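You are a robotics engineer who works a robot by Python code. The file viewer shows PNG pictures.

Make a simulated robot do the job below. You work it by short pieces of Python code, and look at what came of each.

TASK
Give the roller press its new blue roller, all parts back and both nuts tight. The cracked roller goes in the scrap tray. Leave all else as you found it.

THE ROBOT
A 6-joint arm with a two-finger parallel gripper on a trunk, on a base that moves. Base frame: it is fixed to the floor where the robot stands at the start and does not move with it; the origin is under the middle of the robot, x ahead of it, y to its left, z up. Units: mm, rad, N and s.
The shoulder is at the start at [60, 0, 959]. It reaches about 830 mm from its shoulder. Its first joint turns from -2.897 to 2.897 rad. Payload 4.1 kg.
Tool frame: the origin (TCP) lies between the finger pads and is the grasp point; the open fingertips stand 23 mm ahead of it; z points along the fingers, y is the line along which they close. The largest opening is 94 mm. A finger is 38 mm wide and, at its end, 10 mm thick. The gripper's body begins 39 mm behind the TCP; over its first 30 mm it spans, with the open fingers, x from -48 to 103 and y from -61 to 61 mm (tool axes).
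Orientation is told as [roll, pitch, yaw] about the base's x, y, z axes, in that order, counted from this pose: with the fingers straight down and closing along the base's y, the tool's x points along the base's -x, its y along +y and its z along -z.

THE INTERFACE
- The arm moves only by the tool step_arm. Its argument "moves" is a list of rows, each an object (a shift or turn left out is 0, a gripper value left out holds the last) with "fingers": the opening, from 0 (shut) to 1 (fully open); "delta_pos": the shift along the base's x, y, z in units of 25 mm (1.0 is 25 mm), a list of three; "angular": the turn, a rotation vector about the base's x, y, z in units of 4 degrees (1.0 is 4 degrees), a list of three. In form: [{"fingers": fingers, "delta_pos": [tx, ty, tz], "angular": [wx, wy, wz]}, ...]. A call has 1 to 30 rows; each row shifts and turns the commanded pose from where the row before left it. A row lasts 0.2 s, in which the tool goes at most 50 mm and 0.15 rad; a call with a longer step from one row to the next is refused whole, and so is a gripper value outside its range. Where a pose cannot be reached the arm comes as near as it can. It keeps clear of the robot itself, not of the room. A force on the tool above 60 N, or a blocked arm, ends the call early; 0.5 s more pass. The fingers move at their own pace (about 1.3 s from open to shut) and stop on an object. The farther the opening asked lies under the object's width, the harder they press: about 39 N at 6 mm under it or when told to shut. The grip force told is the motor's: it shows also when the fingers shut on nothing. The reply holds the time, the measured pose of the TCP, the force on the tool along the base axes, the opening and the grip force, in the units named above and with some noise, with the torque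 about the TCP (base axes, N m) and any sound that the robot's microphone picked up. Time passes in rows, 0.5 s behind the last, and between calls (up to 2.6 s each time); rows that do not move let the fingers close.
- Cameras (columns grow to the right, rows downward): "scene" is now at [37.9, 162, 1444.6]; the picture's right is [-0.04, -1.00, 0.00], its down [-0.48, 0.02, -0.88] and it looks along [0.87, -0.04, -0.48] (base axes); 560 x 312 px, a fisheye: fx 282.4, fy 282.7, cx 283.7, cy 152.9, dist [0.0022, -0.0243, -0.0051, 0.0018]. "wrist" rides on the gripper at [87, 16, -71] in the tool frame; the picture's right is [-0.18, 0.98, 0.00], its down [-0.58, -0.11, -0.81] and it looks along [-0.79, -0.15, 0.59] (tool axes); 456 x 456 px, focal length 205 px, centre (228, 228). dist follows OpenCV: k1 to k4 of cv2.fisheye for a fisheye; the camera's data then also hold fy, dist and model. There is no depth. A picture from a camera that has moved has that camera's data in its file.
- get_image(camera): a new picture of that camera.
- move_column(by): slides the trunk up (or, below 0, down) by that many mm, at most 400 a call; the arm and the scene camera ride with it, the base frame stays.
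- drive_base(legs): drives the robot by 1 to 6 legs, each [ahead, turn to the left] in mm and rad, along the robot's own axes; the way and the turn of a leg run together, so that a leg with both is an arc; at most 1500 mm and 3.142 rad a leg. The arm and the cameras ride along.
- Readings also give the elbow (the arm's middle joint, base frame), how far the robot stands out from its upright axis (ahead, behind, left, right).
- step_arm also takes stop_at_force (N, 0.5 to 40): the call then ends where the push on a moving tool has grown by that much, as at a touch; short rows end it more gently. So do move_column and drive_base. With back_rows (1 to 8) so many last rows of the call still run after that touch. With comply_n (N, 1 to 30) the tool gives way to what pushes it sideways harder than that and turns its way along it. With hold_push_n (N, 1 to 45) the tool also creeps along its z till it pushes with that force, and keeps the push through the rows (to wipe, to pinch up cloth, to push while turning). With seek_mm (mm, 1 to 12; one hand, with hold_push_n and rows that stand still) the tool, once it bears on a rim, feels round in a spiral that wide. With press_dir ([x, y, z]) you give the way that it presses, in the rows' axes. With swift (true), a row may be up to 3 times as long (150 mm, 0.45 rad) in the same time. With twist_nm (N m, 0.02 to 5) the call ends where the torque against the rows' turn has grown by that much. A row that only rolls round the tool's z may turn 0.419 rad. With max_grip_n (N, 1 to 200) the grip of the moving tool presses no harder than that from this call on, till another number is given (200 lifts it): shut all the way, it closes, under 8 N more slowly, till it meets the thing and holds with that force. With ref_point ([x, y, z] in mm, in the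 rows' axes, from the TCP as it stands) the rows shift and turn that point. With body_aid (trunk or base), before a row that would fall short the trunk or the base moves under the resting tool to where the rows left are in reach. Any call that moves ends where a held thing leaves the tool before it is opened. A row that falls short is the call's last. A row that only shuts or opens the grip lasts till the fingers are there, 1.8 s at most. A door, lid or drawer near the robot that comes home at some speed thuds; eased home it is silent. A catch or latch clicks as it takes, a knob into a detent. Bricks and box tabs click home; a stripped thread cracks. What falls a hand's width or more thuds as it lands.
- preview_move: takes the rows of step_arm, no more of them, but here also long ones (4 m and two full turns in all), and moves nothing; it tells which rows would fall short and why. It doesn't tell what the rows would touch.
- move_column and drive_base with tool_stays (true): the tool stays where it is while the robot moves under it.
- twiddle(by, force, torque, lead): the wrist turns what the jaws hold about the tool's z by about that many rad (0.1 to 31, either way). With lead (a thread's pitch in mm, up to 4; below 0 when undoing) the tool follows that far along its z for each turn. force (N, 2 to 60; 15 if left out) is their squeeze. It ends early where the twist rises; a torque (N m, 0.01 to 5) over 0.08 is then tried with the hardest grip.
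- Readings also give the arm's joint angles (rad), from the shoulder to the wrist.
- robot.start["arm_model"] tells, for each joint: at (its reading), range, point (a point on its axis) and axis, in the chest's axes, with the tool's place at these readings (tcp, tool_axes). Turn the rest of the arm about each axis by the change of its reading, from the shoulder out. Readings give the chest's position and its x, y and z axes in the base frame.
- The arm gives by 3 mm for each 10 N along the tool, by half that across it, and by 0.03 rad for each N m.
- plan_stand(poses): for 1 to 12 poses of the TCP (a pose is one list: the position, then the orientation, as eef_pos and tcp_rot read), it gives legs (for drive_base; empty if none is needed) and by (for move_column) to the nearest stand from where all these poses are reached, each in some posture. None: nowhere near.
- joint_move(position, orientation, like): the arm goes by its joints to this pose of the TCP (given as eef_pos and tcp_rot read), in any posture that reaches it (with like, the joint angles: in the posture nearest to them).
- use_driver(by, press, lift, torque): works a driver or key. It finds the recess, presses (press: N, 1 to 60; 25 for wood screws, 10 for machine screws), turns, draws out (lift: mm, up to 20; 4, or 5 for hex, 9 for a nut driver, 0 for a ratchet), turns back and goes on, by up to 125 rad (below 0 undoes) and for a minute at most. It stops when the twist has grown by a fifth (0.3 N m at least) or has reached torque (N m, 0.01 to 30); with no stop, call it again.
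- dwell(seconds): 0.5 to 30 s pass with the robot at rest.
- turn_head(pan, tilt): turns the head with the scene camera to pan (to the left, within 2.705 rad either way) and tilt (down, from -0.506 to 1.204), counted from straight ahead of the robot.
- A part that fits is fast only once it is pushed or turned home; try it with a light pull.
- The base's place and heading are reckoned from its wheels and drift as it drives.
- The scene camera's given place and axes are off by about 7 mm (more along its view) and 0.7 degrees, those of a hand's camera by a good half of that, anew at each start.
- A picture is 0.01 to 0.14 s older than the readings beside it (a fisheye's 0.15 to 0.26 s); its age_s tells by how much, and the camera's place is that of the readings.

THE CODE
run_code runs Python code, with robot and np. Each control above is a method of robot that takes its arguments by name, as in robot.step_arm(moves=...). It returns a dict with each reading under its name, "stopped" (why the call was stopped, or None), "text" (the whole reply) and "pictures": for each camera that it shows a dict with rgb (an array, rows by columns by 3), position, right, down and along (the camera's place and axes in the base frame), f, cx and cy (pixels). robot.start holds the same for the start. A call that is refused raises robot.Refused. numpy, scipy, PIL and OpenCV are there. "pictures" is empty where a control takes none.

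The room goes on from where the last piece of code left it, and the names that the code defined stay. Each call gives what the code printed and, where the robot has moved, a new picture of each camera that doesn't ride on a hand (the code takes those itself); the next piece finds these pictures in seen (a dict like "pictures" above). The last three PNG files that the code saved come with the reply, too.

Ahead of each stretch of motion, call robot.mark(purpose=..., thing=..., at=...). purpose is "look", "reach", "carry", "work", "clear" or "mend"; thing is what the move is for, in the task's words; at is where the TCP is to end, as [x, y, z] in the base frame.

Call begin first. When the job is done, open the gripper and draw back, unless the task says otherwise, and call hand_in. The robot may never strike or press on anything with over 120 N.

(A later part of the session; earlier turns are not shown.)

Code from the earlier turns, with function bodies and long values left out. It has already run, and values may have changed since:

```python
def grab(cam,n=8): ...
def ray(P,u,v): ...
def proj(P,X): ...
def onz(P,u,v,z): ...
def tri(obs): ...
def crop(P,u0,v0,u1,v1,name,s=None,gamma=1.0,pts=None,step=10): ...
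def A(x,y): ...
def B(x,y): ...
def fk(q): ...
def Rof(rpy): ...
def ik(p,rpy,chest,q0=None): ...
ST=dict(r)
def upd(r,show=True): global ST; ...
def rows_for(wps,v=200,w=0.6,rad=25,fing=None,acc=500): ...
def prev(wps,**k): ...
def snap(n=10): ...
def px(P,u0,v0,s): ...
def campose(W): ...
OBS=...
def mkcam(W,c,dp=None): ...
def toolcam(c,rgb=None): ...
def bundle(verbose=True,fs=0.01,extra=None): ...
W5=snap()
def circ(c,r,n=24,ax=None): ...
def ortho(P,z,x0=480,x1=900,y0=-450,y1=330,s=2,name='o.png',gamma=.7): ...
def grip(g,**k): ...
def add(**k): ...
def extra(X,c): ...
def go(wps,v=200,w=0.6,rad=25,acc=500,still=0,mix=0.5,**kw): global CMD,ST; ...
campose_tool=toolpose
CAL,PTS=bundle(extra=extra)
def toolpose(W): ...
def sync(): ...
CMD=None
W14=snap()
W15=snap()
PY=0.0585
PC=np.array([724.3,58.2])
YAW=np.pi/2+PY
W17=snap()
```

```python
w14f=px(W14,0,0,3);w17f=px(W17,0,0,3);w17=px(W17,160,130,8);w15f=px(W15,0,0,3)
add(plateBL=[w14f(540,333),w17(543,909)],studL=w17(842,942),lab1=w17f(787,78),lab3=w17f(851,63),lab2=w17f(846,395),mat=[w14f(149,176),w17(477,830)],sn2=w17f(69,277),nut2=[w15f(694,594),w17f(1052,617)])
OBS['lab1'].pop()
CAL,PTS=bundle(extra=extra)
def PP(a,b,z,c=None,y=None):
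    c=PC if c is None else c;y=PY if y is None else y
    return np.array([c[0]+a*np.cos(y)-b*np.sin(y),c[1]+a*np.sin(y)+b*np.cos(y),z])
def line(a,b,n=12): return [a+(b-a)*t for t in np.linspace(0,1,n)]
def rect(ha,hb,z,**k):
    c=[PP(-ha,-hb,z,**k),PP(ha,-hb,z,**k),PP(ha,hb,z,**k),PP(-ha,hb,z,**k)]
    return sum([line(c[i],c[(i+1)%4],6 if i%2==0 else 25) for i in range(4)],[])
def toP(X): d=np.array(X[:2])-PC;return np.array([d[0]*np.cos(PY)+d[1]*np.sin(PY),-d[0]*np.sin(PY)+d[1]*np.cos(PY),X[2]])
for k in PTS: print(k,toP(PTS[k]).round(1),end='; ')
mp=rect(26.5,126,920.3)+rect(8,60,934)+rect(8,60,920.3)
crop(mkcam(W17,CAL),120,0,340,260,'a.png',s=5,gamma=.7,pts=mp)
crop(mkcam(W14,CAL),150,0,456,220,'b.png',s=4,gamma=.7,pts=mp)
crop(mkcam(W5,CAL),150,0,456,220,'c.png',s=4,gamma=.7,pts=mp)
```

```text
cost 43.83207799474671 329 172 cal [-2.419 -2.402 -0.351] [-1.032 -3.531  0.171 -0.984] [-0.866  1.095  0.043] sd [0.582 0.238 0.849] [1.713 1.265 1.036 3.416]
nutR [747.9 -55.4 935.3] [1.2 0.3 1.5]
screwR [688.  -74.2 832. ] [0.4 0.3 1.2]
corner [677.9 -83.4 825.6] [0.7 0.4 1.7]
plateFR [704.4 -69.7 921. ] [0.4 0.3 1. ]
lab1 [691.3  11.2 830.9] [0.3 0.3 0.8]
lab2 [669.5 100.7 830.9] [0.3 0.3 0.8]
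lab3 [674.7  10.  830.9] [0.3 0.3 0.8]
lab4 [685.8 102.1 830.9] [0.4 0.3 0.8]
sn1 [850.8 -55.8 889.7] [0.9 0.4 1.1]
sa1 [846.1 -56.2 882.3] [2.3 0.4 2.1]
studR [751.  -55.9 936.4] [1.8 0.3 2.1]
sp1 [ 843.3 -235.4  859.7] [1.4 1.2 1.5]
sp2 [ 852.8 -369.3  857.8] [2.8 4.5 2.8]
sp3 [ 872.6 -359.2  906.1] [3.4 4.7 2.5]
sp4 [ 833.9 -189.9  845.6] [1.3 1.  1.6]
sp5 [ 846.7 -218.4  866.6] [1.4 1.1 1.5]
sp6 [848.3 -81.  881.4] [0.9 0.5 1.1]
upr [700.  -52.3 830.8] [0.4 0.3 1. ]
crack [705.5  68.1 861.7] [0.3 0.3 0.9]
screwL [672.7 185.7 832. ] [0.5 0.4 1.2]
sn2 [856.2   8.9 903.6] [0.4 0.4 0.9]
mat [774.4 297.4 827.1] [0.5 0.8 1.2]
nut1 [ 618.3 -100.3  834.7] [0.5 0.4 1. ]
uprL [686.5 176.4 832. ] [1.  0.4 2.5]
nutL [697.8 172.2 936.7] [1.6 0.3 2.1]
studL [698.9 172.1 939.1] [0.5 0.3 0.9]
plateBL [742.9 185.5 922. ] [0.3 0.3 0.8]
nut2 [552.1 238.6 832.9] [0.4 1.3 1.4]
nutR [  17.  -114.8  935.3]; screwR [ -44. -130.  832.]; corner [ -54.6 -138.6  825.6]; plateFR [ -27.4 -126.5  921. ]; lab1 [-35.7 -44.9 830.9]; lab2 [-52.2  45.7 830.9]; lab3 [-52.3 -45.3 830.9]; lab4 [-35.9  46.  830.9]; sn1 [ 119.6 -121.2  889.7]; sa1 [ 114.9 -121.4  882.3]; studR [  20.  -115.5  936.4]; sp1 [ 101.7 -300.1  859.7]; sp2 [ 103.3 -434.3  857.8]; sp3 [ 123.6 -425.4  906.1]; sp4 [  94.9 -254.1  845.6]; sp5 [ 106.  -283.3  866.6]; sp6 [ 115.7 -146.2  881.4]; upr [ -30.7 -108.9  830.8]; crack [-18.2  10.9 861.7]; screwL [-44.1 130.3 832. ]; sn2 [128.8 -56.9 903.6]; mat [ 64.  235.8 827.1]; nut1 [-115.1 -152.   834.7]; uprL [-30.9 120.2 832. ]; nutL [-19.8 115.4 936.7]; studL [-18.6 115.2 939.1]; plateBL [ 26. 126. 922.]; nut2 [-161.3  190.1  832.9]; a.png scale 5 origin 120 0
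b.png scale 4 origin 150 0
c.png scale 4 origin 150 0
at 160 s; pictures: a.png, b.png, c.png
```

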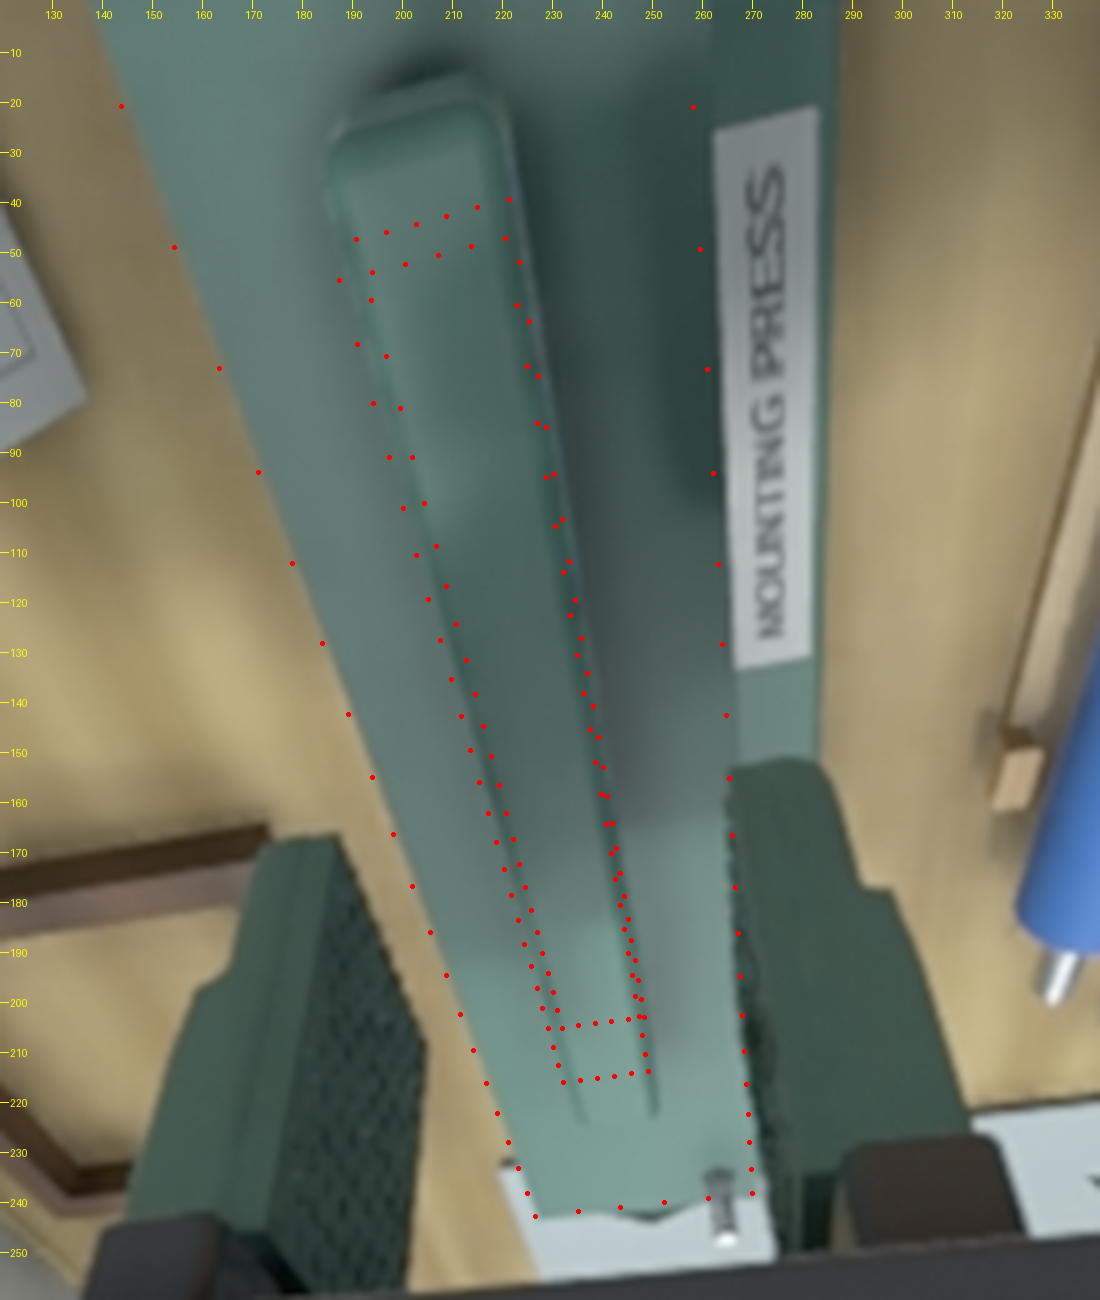

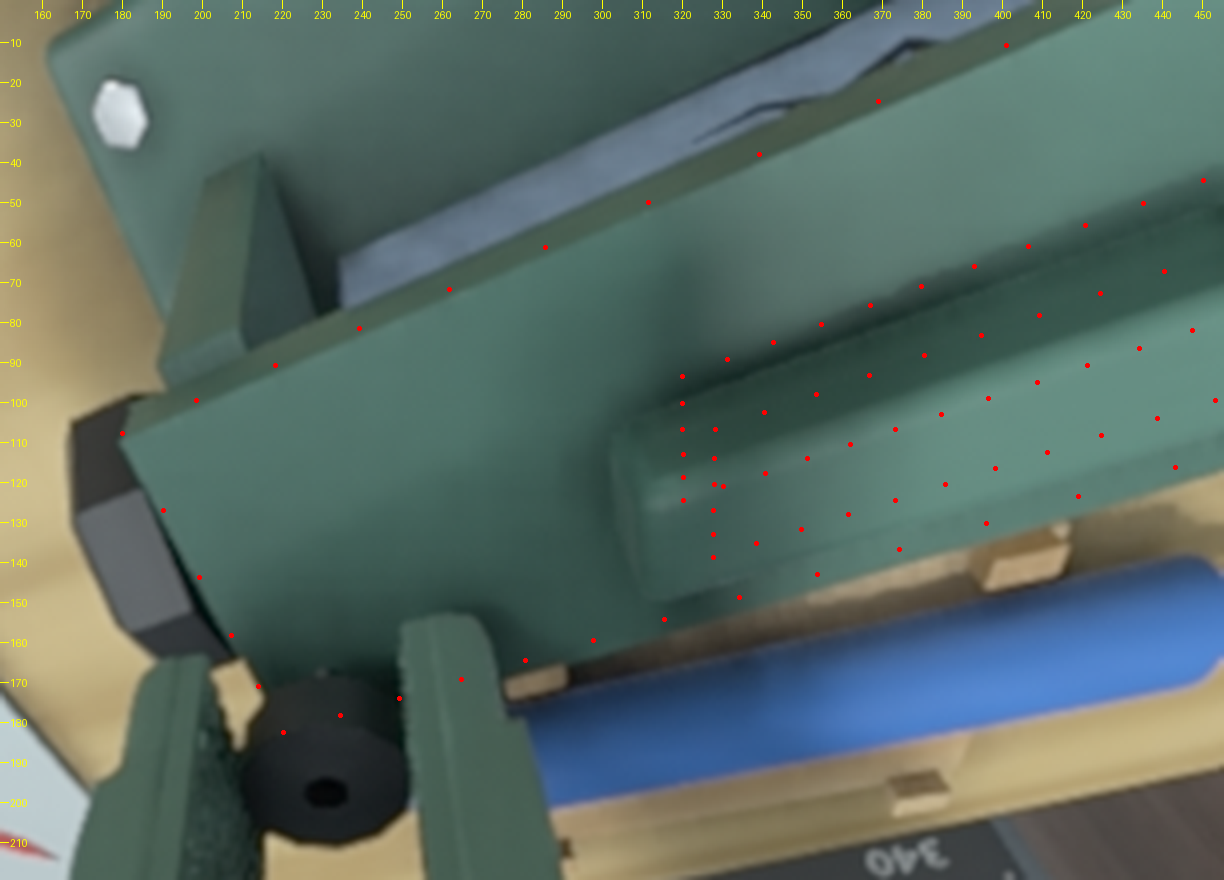

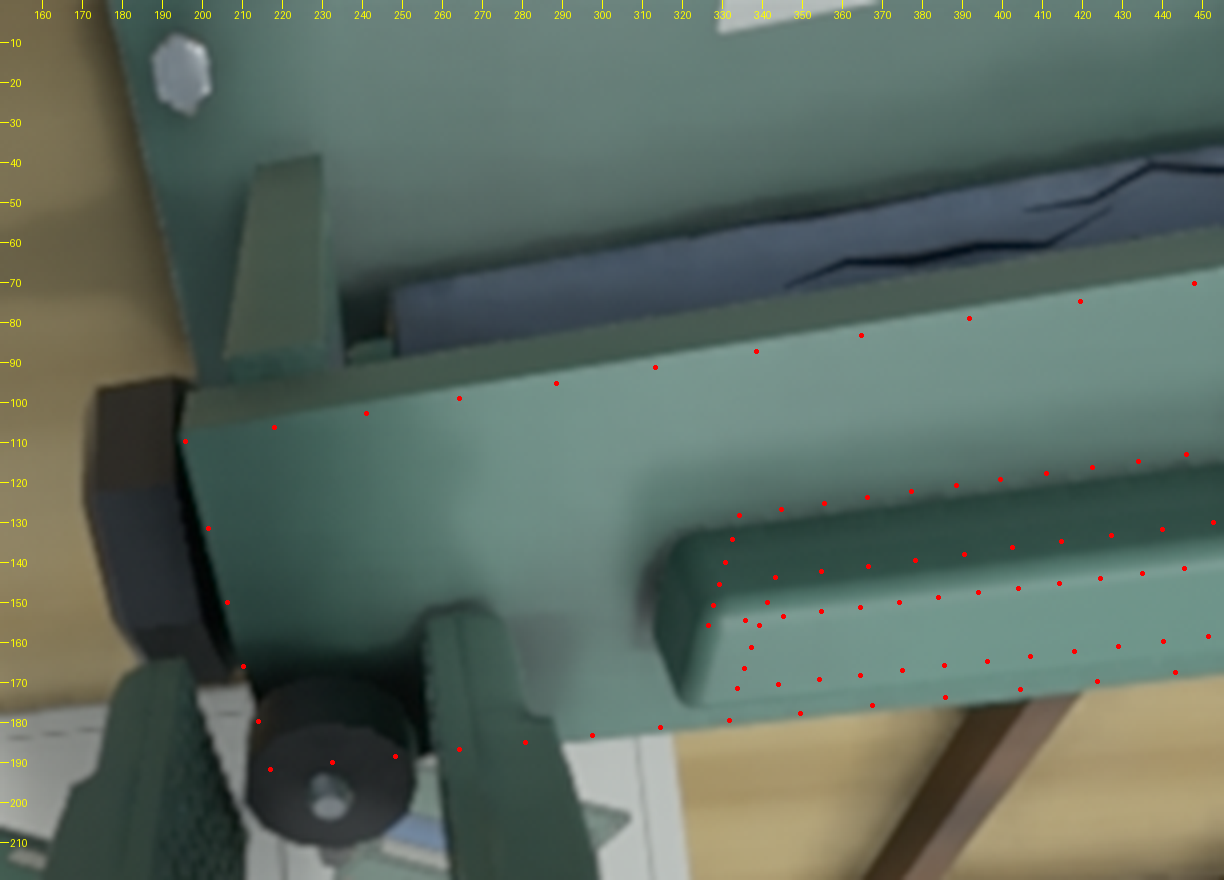

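```python
PC=np.array([723.7,58.1])
go([([723.7,58.1,946.5],YAW,26)],v=60,stop_at_force=6)
W18=snap()
grip(0)
W19=snap();PLATE_G=toolpose(W19)
crop(W18,0,0,456,300,'a.png',s=3,gamma=.7,step=20)
crop(W19,0,0,456,300,'b.png',s=3,gamma=.7,step=20)
```

```text
{'stopped': None, 't': 162.4, 'eef_pos': [723.7, 60.4, 947.4], 'tcp_rot': [0.0, 0.001, 1.629], 'force': [-0.3, 0.2, 0.4], 'ft_torque': [0.02, -0.02, -0.03], 'finger_gap': 25.6, 'gripper_force': 0.0, 'joint angles': [-0.127, 0.415, 0.0, 1.58, -0.002, 1.147, -1.499]}
  >> joints allow a turn about the tool's z of: [4.363, -1.396]
  settled [723.994  60.586 947.846] [-0.     0.002  1.629]
{'stopped': None, 't': 163.1, 'eef_pos': [723.7, 60.1, 947.5], 'tcp_rot': [-0.001, 0.003, 1.631], 'force': [-0.9, -0.5, -0.1], 'ft_torque': [-0.02, -0.02, -0.05], 'finger_gap': 15.9, 'gripper_force': 38.7, 'joint angles': [-0.127, 0.415, 0.0, 1.578, -0.002, 1.148, -1.501]}
  >> mean force: [-0.86, -0.05, 0.01]
  >> joints allow a turn about the tool's z of: [4.363, -1.396]
a.png scale 3 origin 0 0
b.png scale 3 origin 0 0
at 163 s; pictures: scene, a.png, b.png
```

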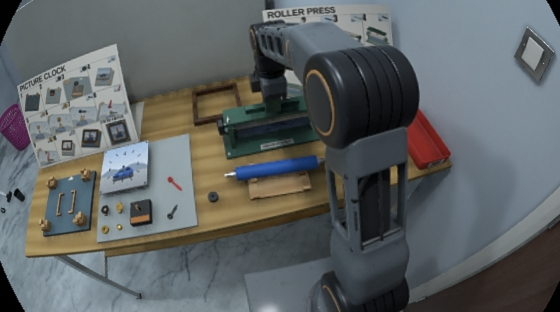

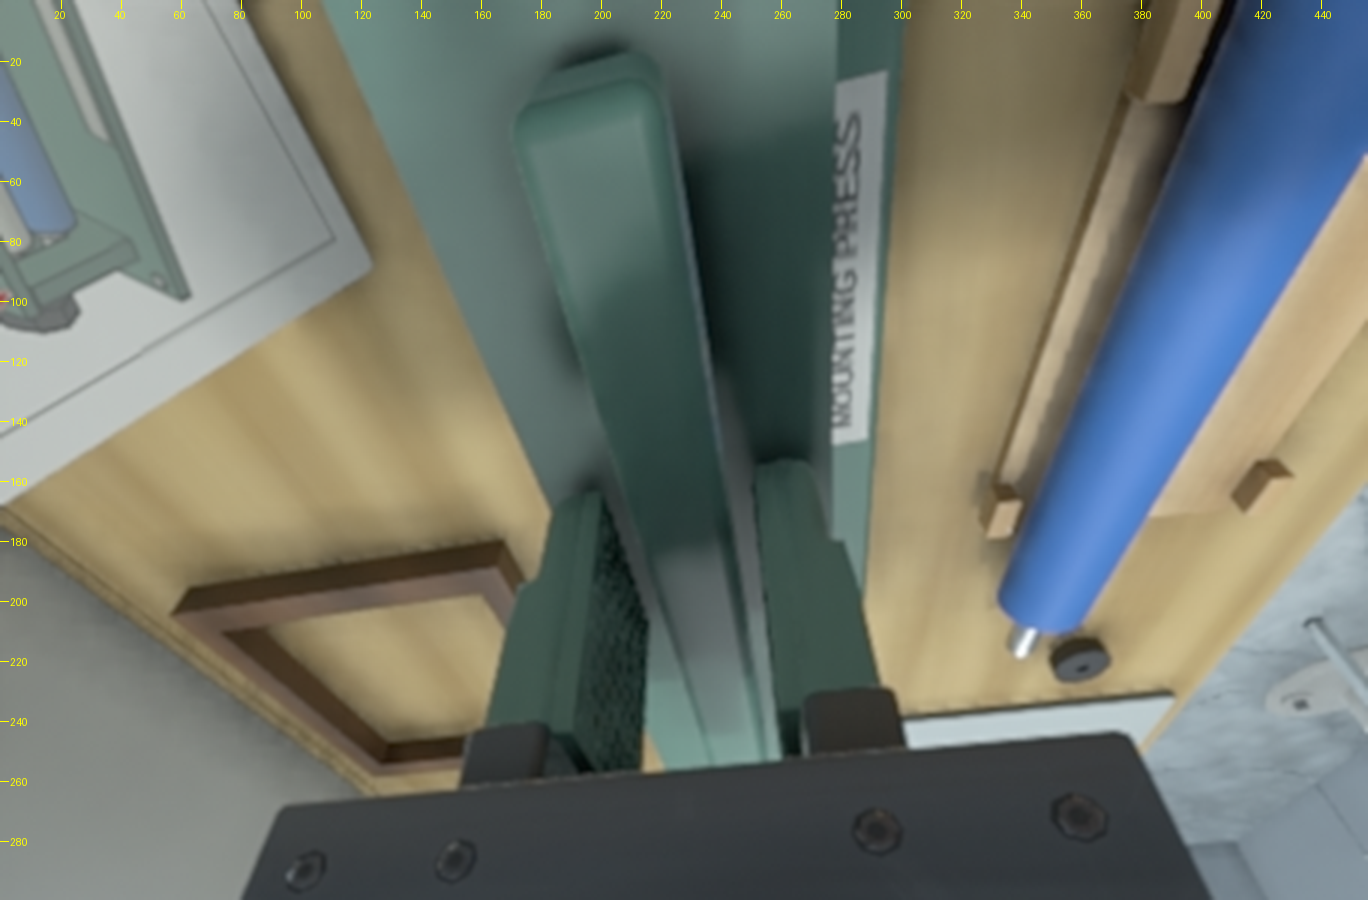

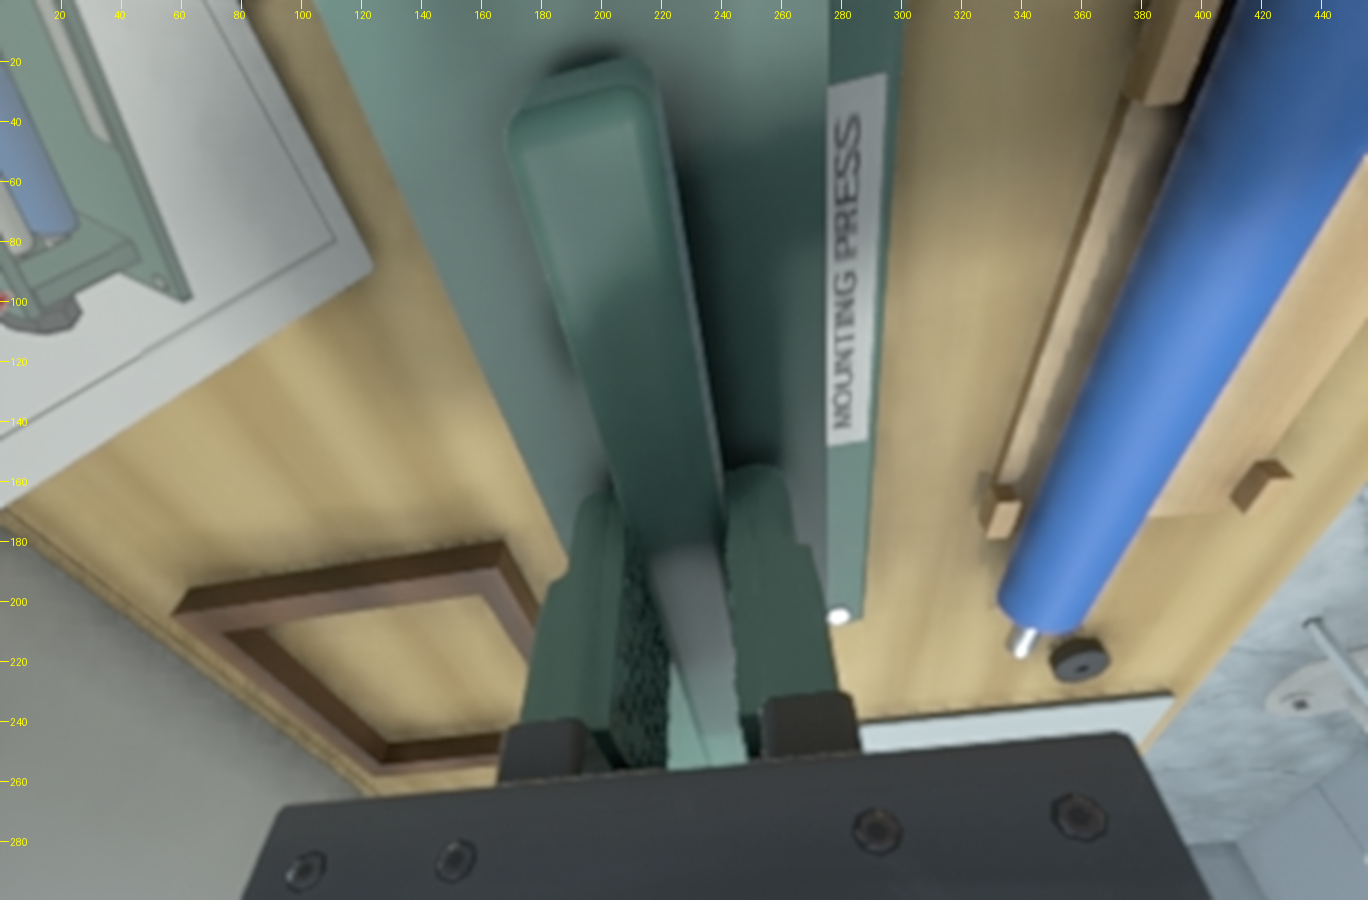

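```python
def rel(d,n,**k):
    global CMD
    r=upd(robot.step_arm(moves=[{'delta_pos':(np.array(d,float)/25/n).tolist()}]*n,**k))
    CMD=None if (r['stopped'] or CMD is None or 'comply_n' in k) else (CMD[0]+d,CMD[1])
    return r
robot.mark(purpose='carry',thing='top plate',at=[665,-245,857])
rel([0,0,36],8,stop_at_force=12)
W20=snap();S5=grab('scene',12)
crop(W20,0,0,456,300,'a.png',s=3,gamma=.7,step=20)
crop(S5,205,70,345,170,'b.png',s=9,gamma=.7)
```

```text
{'stopped': None, 't': 165.1, 'eef_pos': [724.1, 58.9, 983.3], 'tcp_rot': [0.001, 0.001, 1.628], 'force': [0.0, 0.2, -4.3], 'ft_torque': [0.0, 0.03, 0.01], 'finger_gap': 15.8, 'gripper_force': 38.7, 'joint angles': [-0.126, 0.382, 0.0, 1.515, -0.002, 1.243, -1.503]}
  >> joints allow a turn about the tool's z of: [4.363, -1.396]
a.png scale 3 origin 0 0
b.png scale 9 origin 205 70
at 165 s; pictures: scene, a.png, b.png
```

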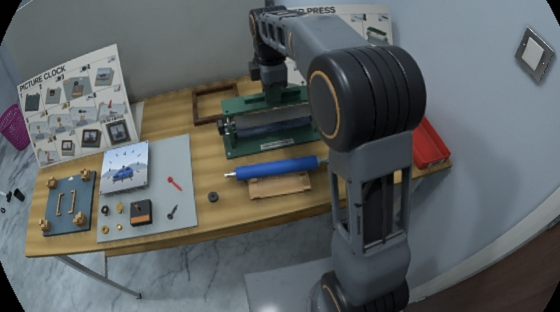

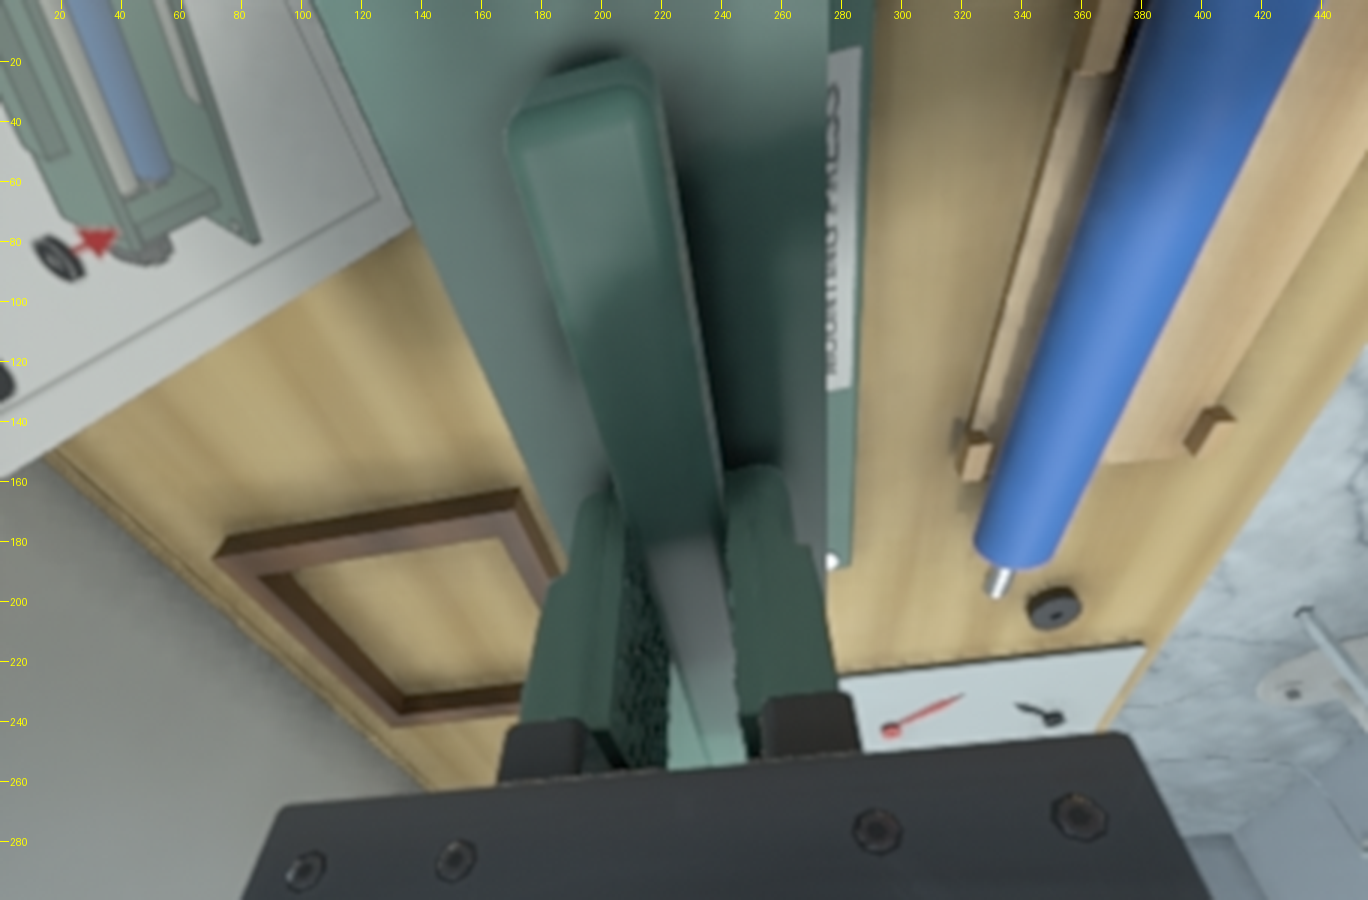

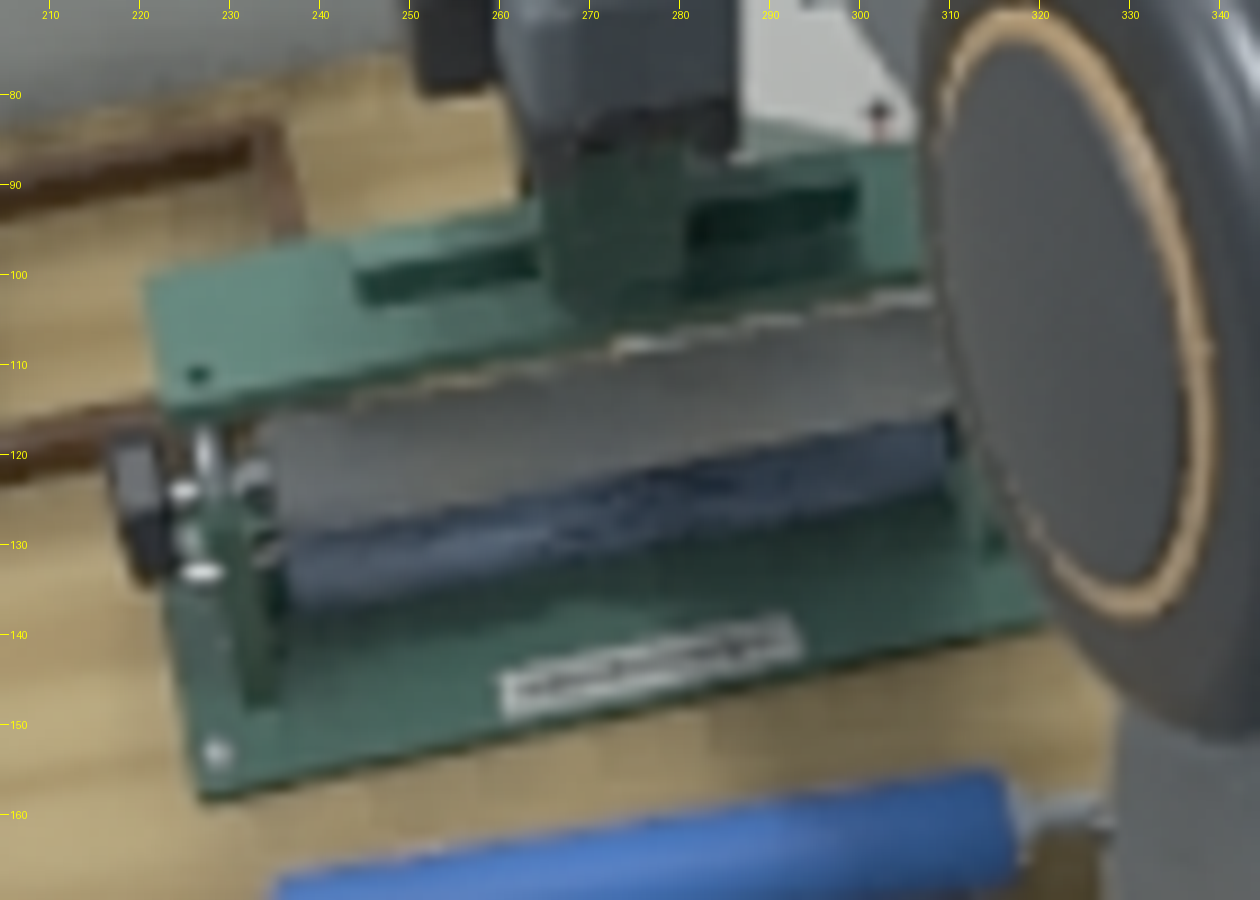

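```python
go([([724,58.5,1012],YAW),([668,-247,1005],0.15),([668,-247,872],0.053)],v=200,w=0.7,rad=22)
print('--')
go([([668,-247,850],0.053)],v=14,stop_at_force=5)
W21=snap();S6=grab('scene',12)
crop(W21,0,0,456,300,'a.png',s=3,gamma=.7,step=20)
crop(S6,205,70,425,200,'b.png',s=7,gamma=.7)
```

```text
{'stopped': None, 't': 169.1, 'eef_pos': [667.3, -244.7, 872.3], 'tcp_rot': [0.001, 0.0, 0.059], 'force': [-0.4, 0.3, -5.4], 'ft_torque': [-0.02, -0.01, -0.01], 'finger_gap': 15.8, 'gripper_force': 39.1, 'joint angles': [0.527, 0.527, 0.0, 1.648, 0.002, 0.969, -0.585]}
  >> joints allow a turn about the tool's z of: [3.491, -2.443]
  settled [ 667.486 -244.78   872.587] [0.001 0.    0.059]
--
{'stopped': "stopped in row 5: the force on the tool changed by as much as was asked; the commanded pose now lies on the row's line, as far along as the tool got", 't': 170.6, 'eef_pos': [667.1, -244.5, 867.7], 'tcp_rot': [0.003, 0.0, 0.049], 'force': [-0.4, -0.6, -2.3], 'ft_torque': [0.0, -0.06, 0.0], 'finger_gap': 15.8, 'gripper_force': 39.4, 'joint angles': [0.527, 0.538, 0.0, 1.646, 0.0, 0.96, -0.576]}
  >> joints allow a turn about the tool's z of: [3.491, -2.443]
  >> stopped in row 5: the force on the tool changed by as much as was asked; the commanded pose now lies on the row's line, as far along as the tool got
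  settled [ 667.592 -245.173  867.666] [0.002 0.001 0.051]
a.png scale 3 origin 0 0
b.png scale 7 origin 205 70
at 171 s; pictures: scene, a.png, b.png
```

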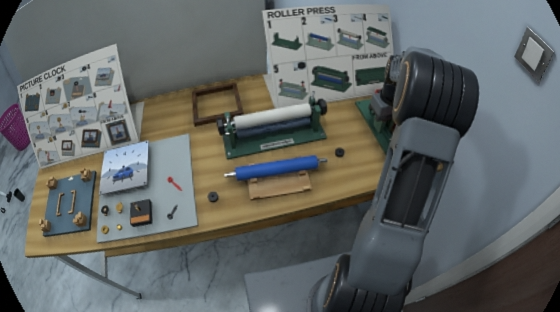

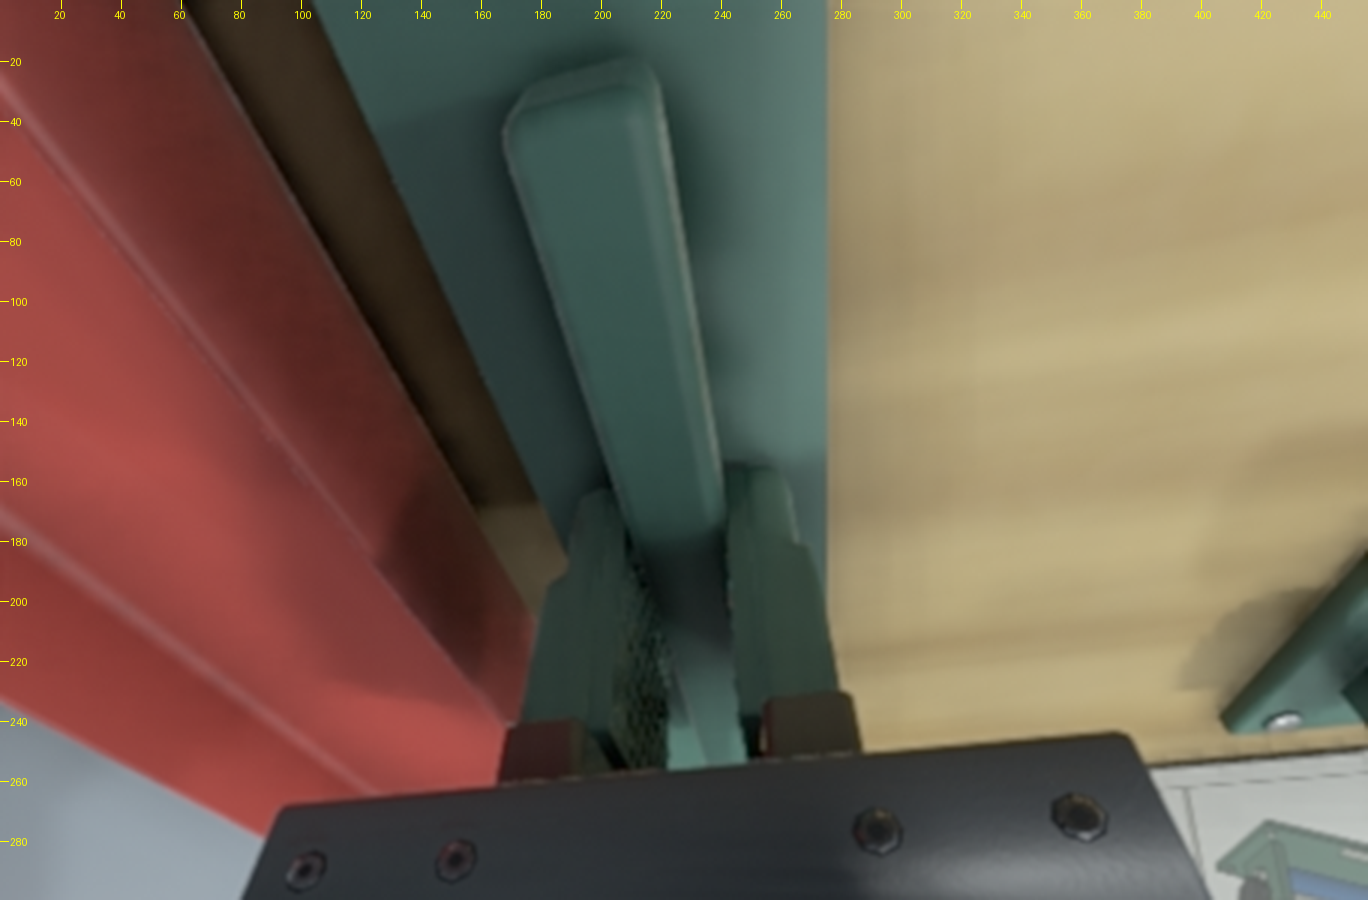

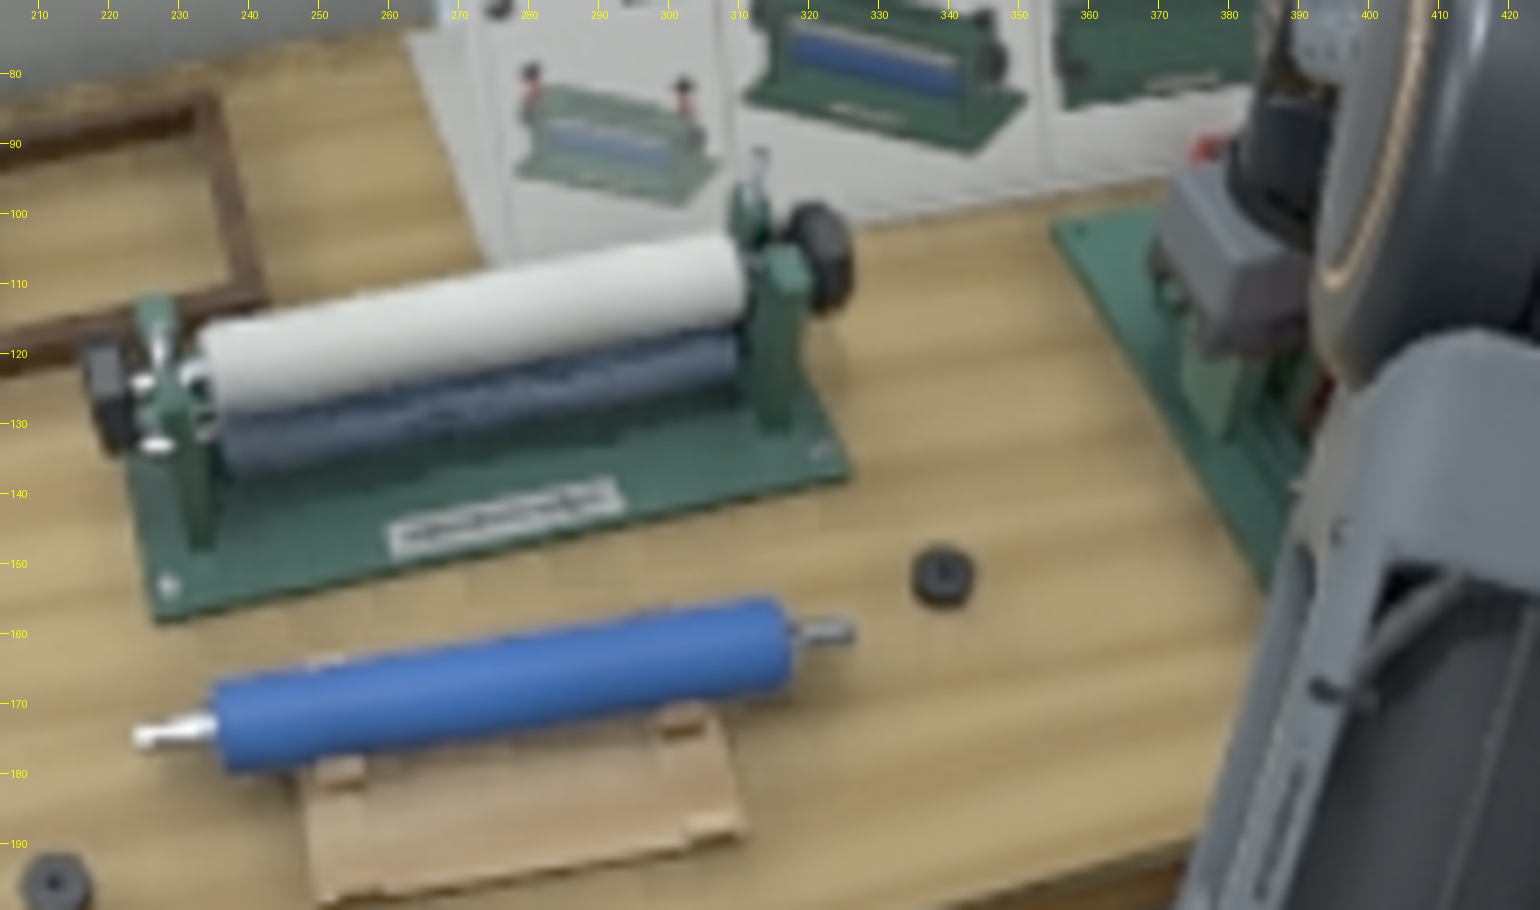

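```python
PLATE_P=toolpose(W21)
robot.mark(purpose='clear',thing='top plate',at=[667.3,-245,868])
grip(23)
W22=snap();S7=grab('scene',12)
crop(W22,0,0,456,300,'a.png',s=3,gamma=.7,step=20)
crop(S7,335,80,425,170,'b.png',s=10,gamma=.7)
```

```text
{'stopped': None, 't': 171.4, 'eef_pos': [668.2, -246.7, 865.5], 'tcp_rot': [0.003, 0.0, 0.049], 'force': [-0.3, 0.0, 0.1], 'ft_torque': [-0.02, 0.02, -0.03], 'finger_gap': 22.7, 'gripper_force': 0.1, 'joint angles': [0.529, 0.539, 0.0, 1.644, 0.0, 0.96, -0.578]}
  >> mean force: [0.06, -0.01, -0.44]
  >> joints allow a turn about the tool's z of: [3.491, -2.443]
a.png scale 3 origin 0 0
b.png scale 10 origin 335 80
at 171 s; pictures: scene, a.png, b.png
```

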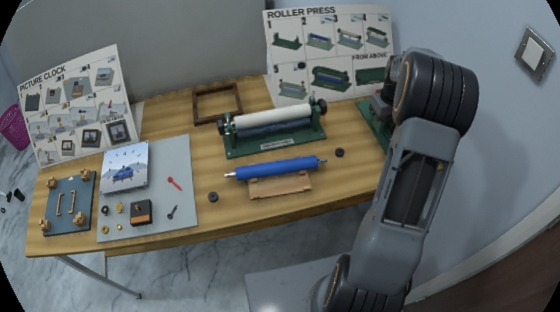

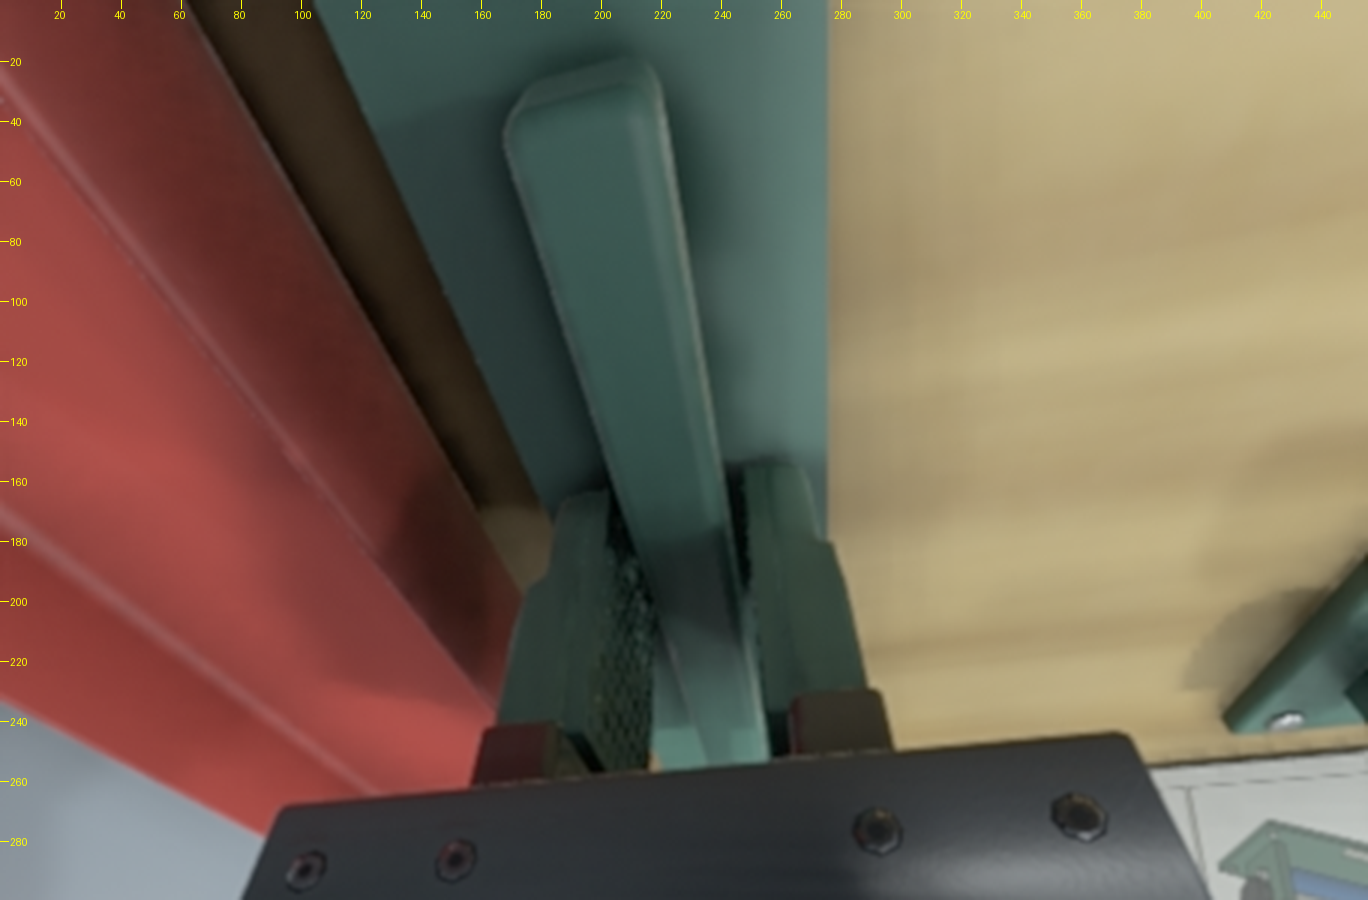

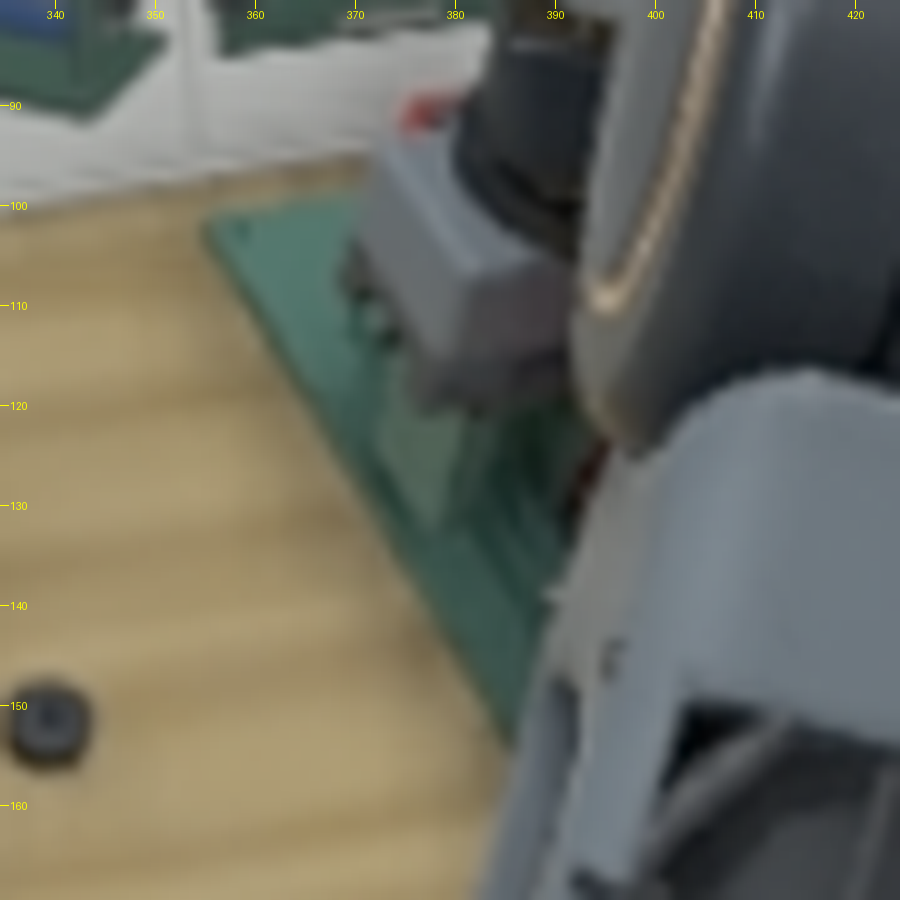

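```python
robot.mark(purpose='reach',thing='white roller',at=[723.7,58.1,906])
p,e=sync()
go([([p[0],p[1],900],e),([p[0]+3,p[1]+10,1000],0.25,52),([723.7,58.1,1005],YAW,52),([723.7,58.1,980],YAW)],v=220,w=0.7,rad=45)
W23=snap()
crop(W23,0,0,456,300,'a.png',s=3,gamma=.8,step=20)
crop(W23,170,150,310,270,'b.png',s=9,gamma=.8,step=5)
```

```text
{'stopped': None, 't': 175.1, 'eef_pos': [724.0, 56.7, 981.5], 'tcp_rot': [-0.004, -0.001, 1.628], 'force': [-0.2, -0.1, -0.9], 'ft_torque': [0.0, 0.01, -0.01], 'finger_gap': 51.6, 'gripper_force': 0.0, 'joint angles': [-0.12, 0.38, 0.0, 1.525, 0.0, 1.23, -1.506]}
  >> joints allow a turn about the tool's z of: [4.363, -1.396]
  settled [723.905  57.177 981.372] [-0.003 -0.001  1.629]
a.png scale 3 origin 0 0
b.png scale 9 origin 170 150
at 175 s; pictures: scene, a.png, b.png
```

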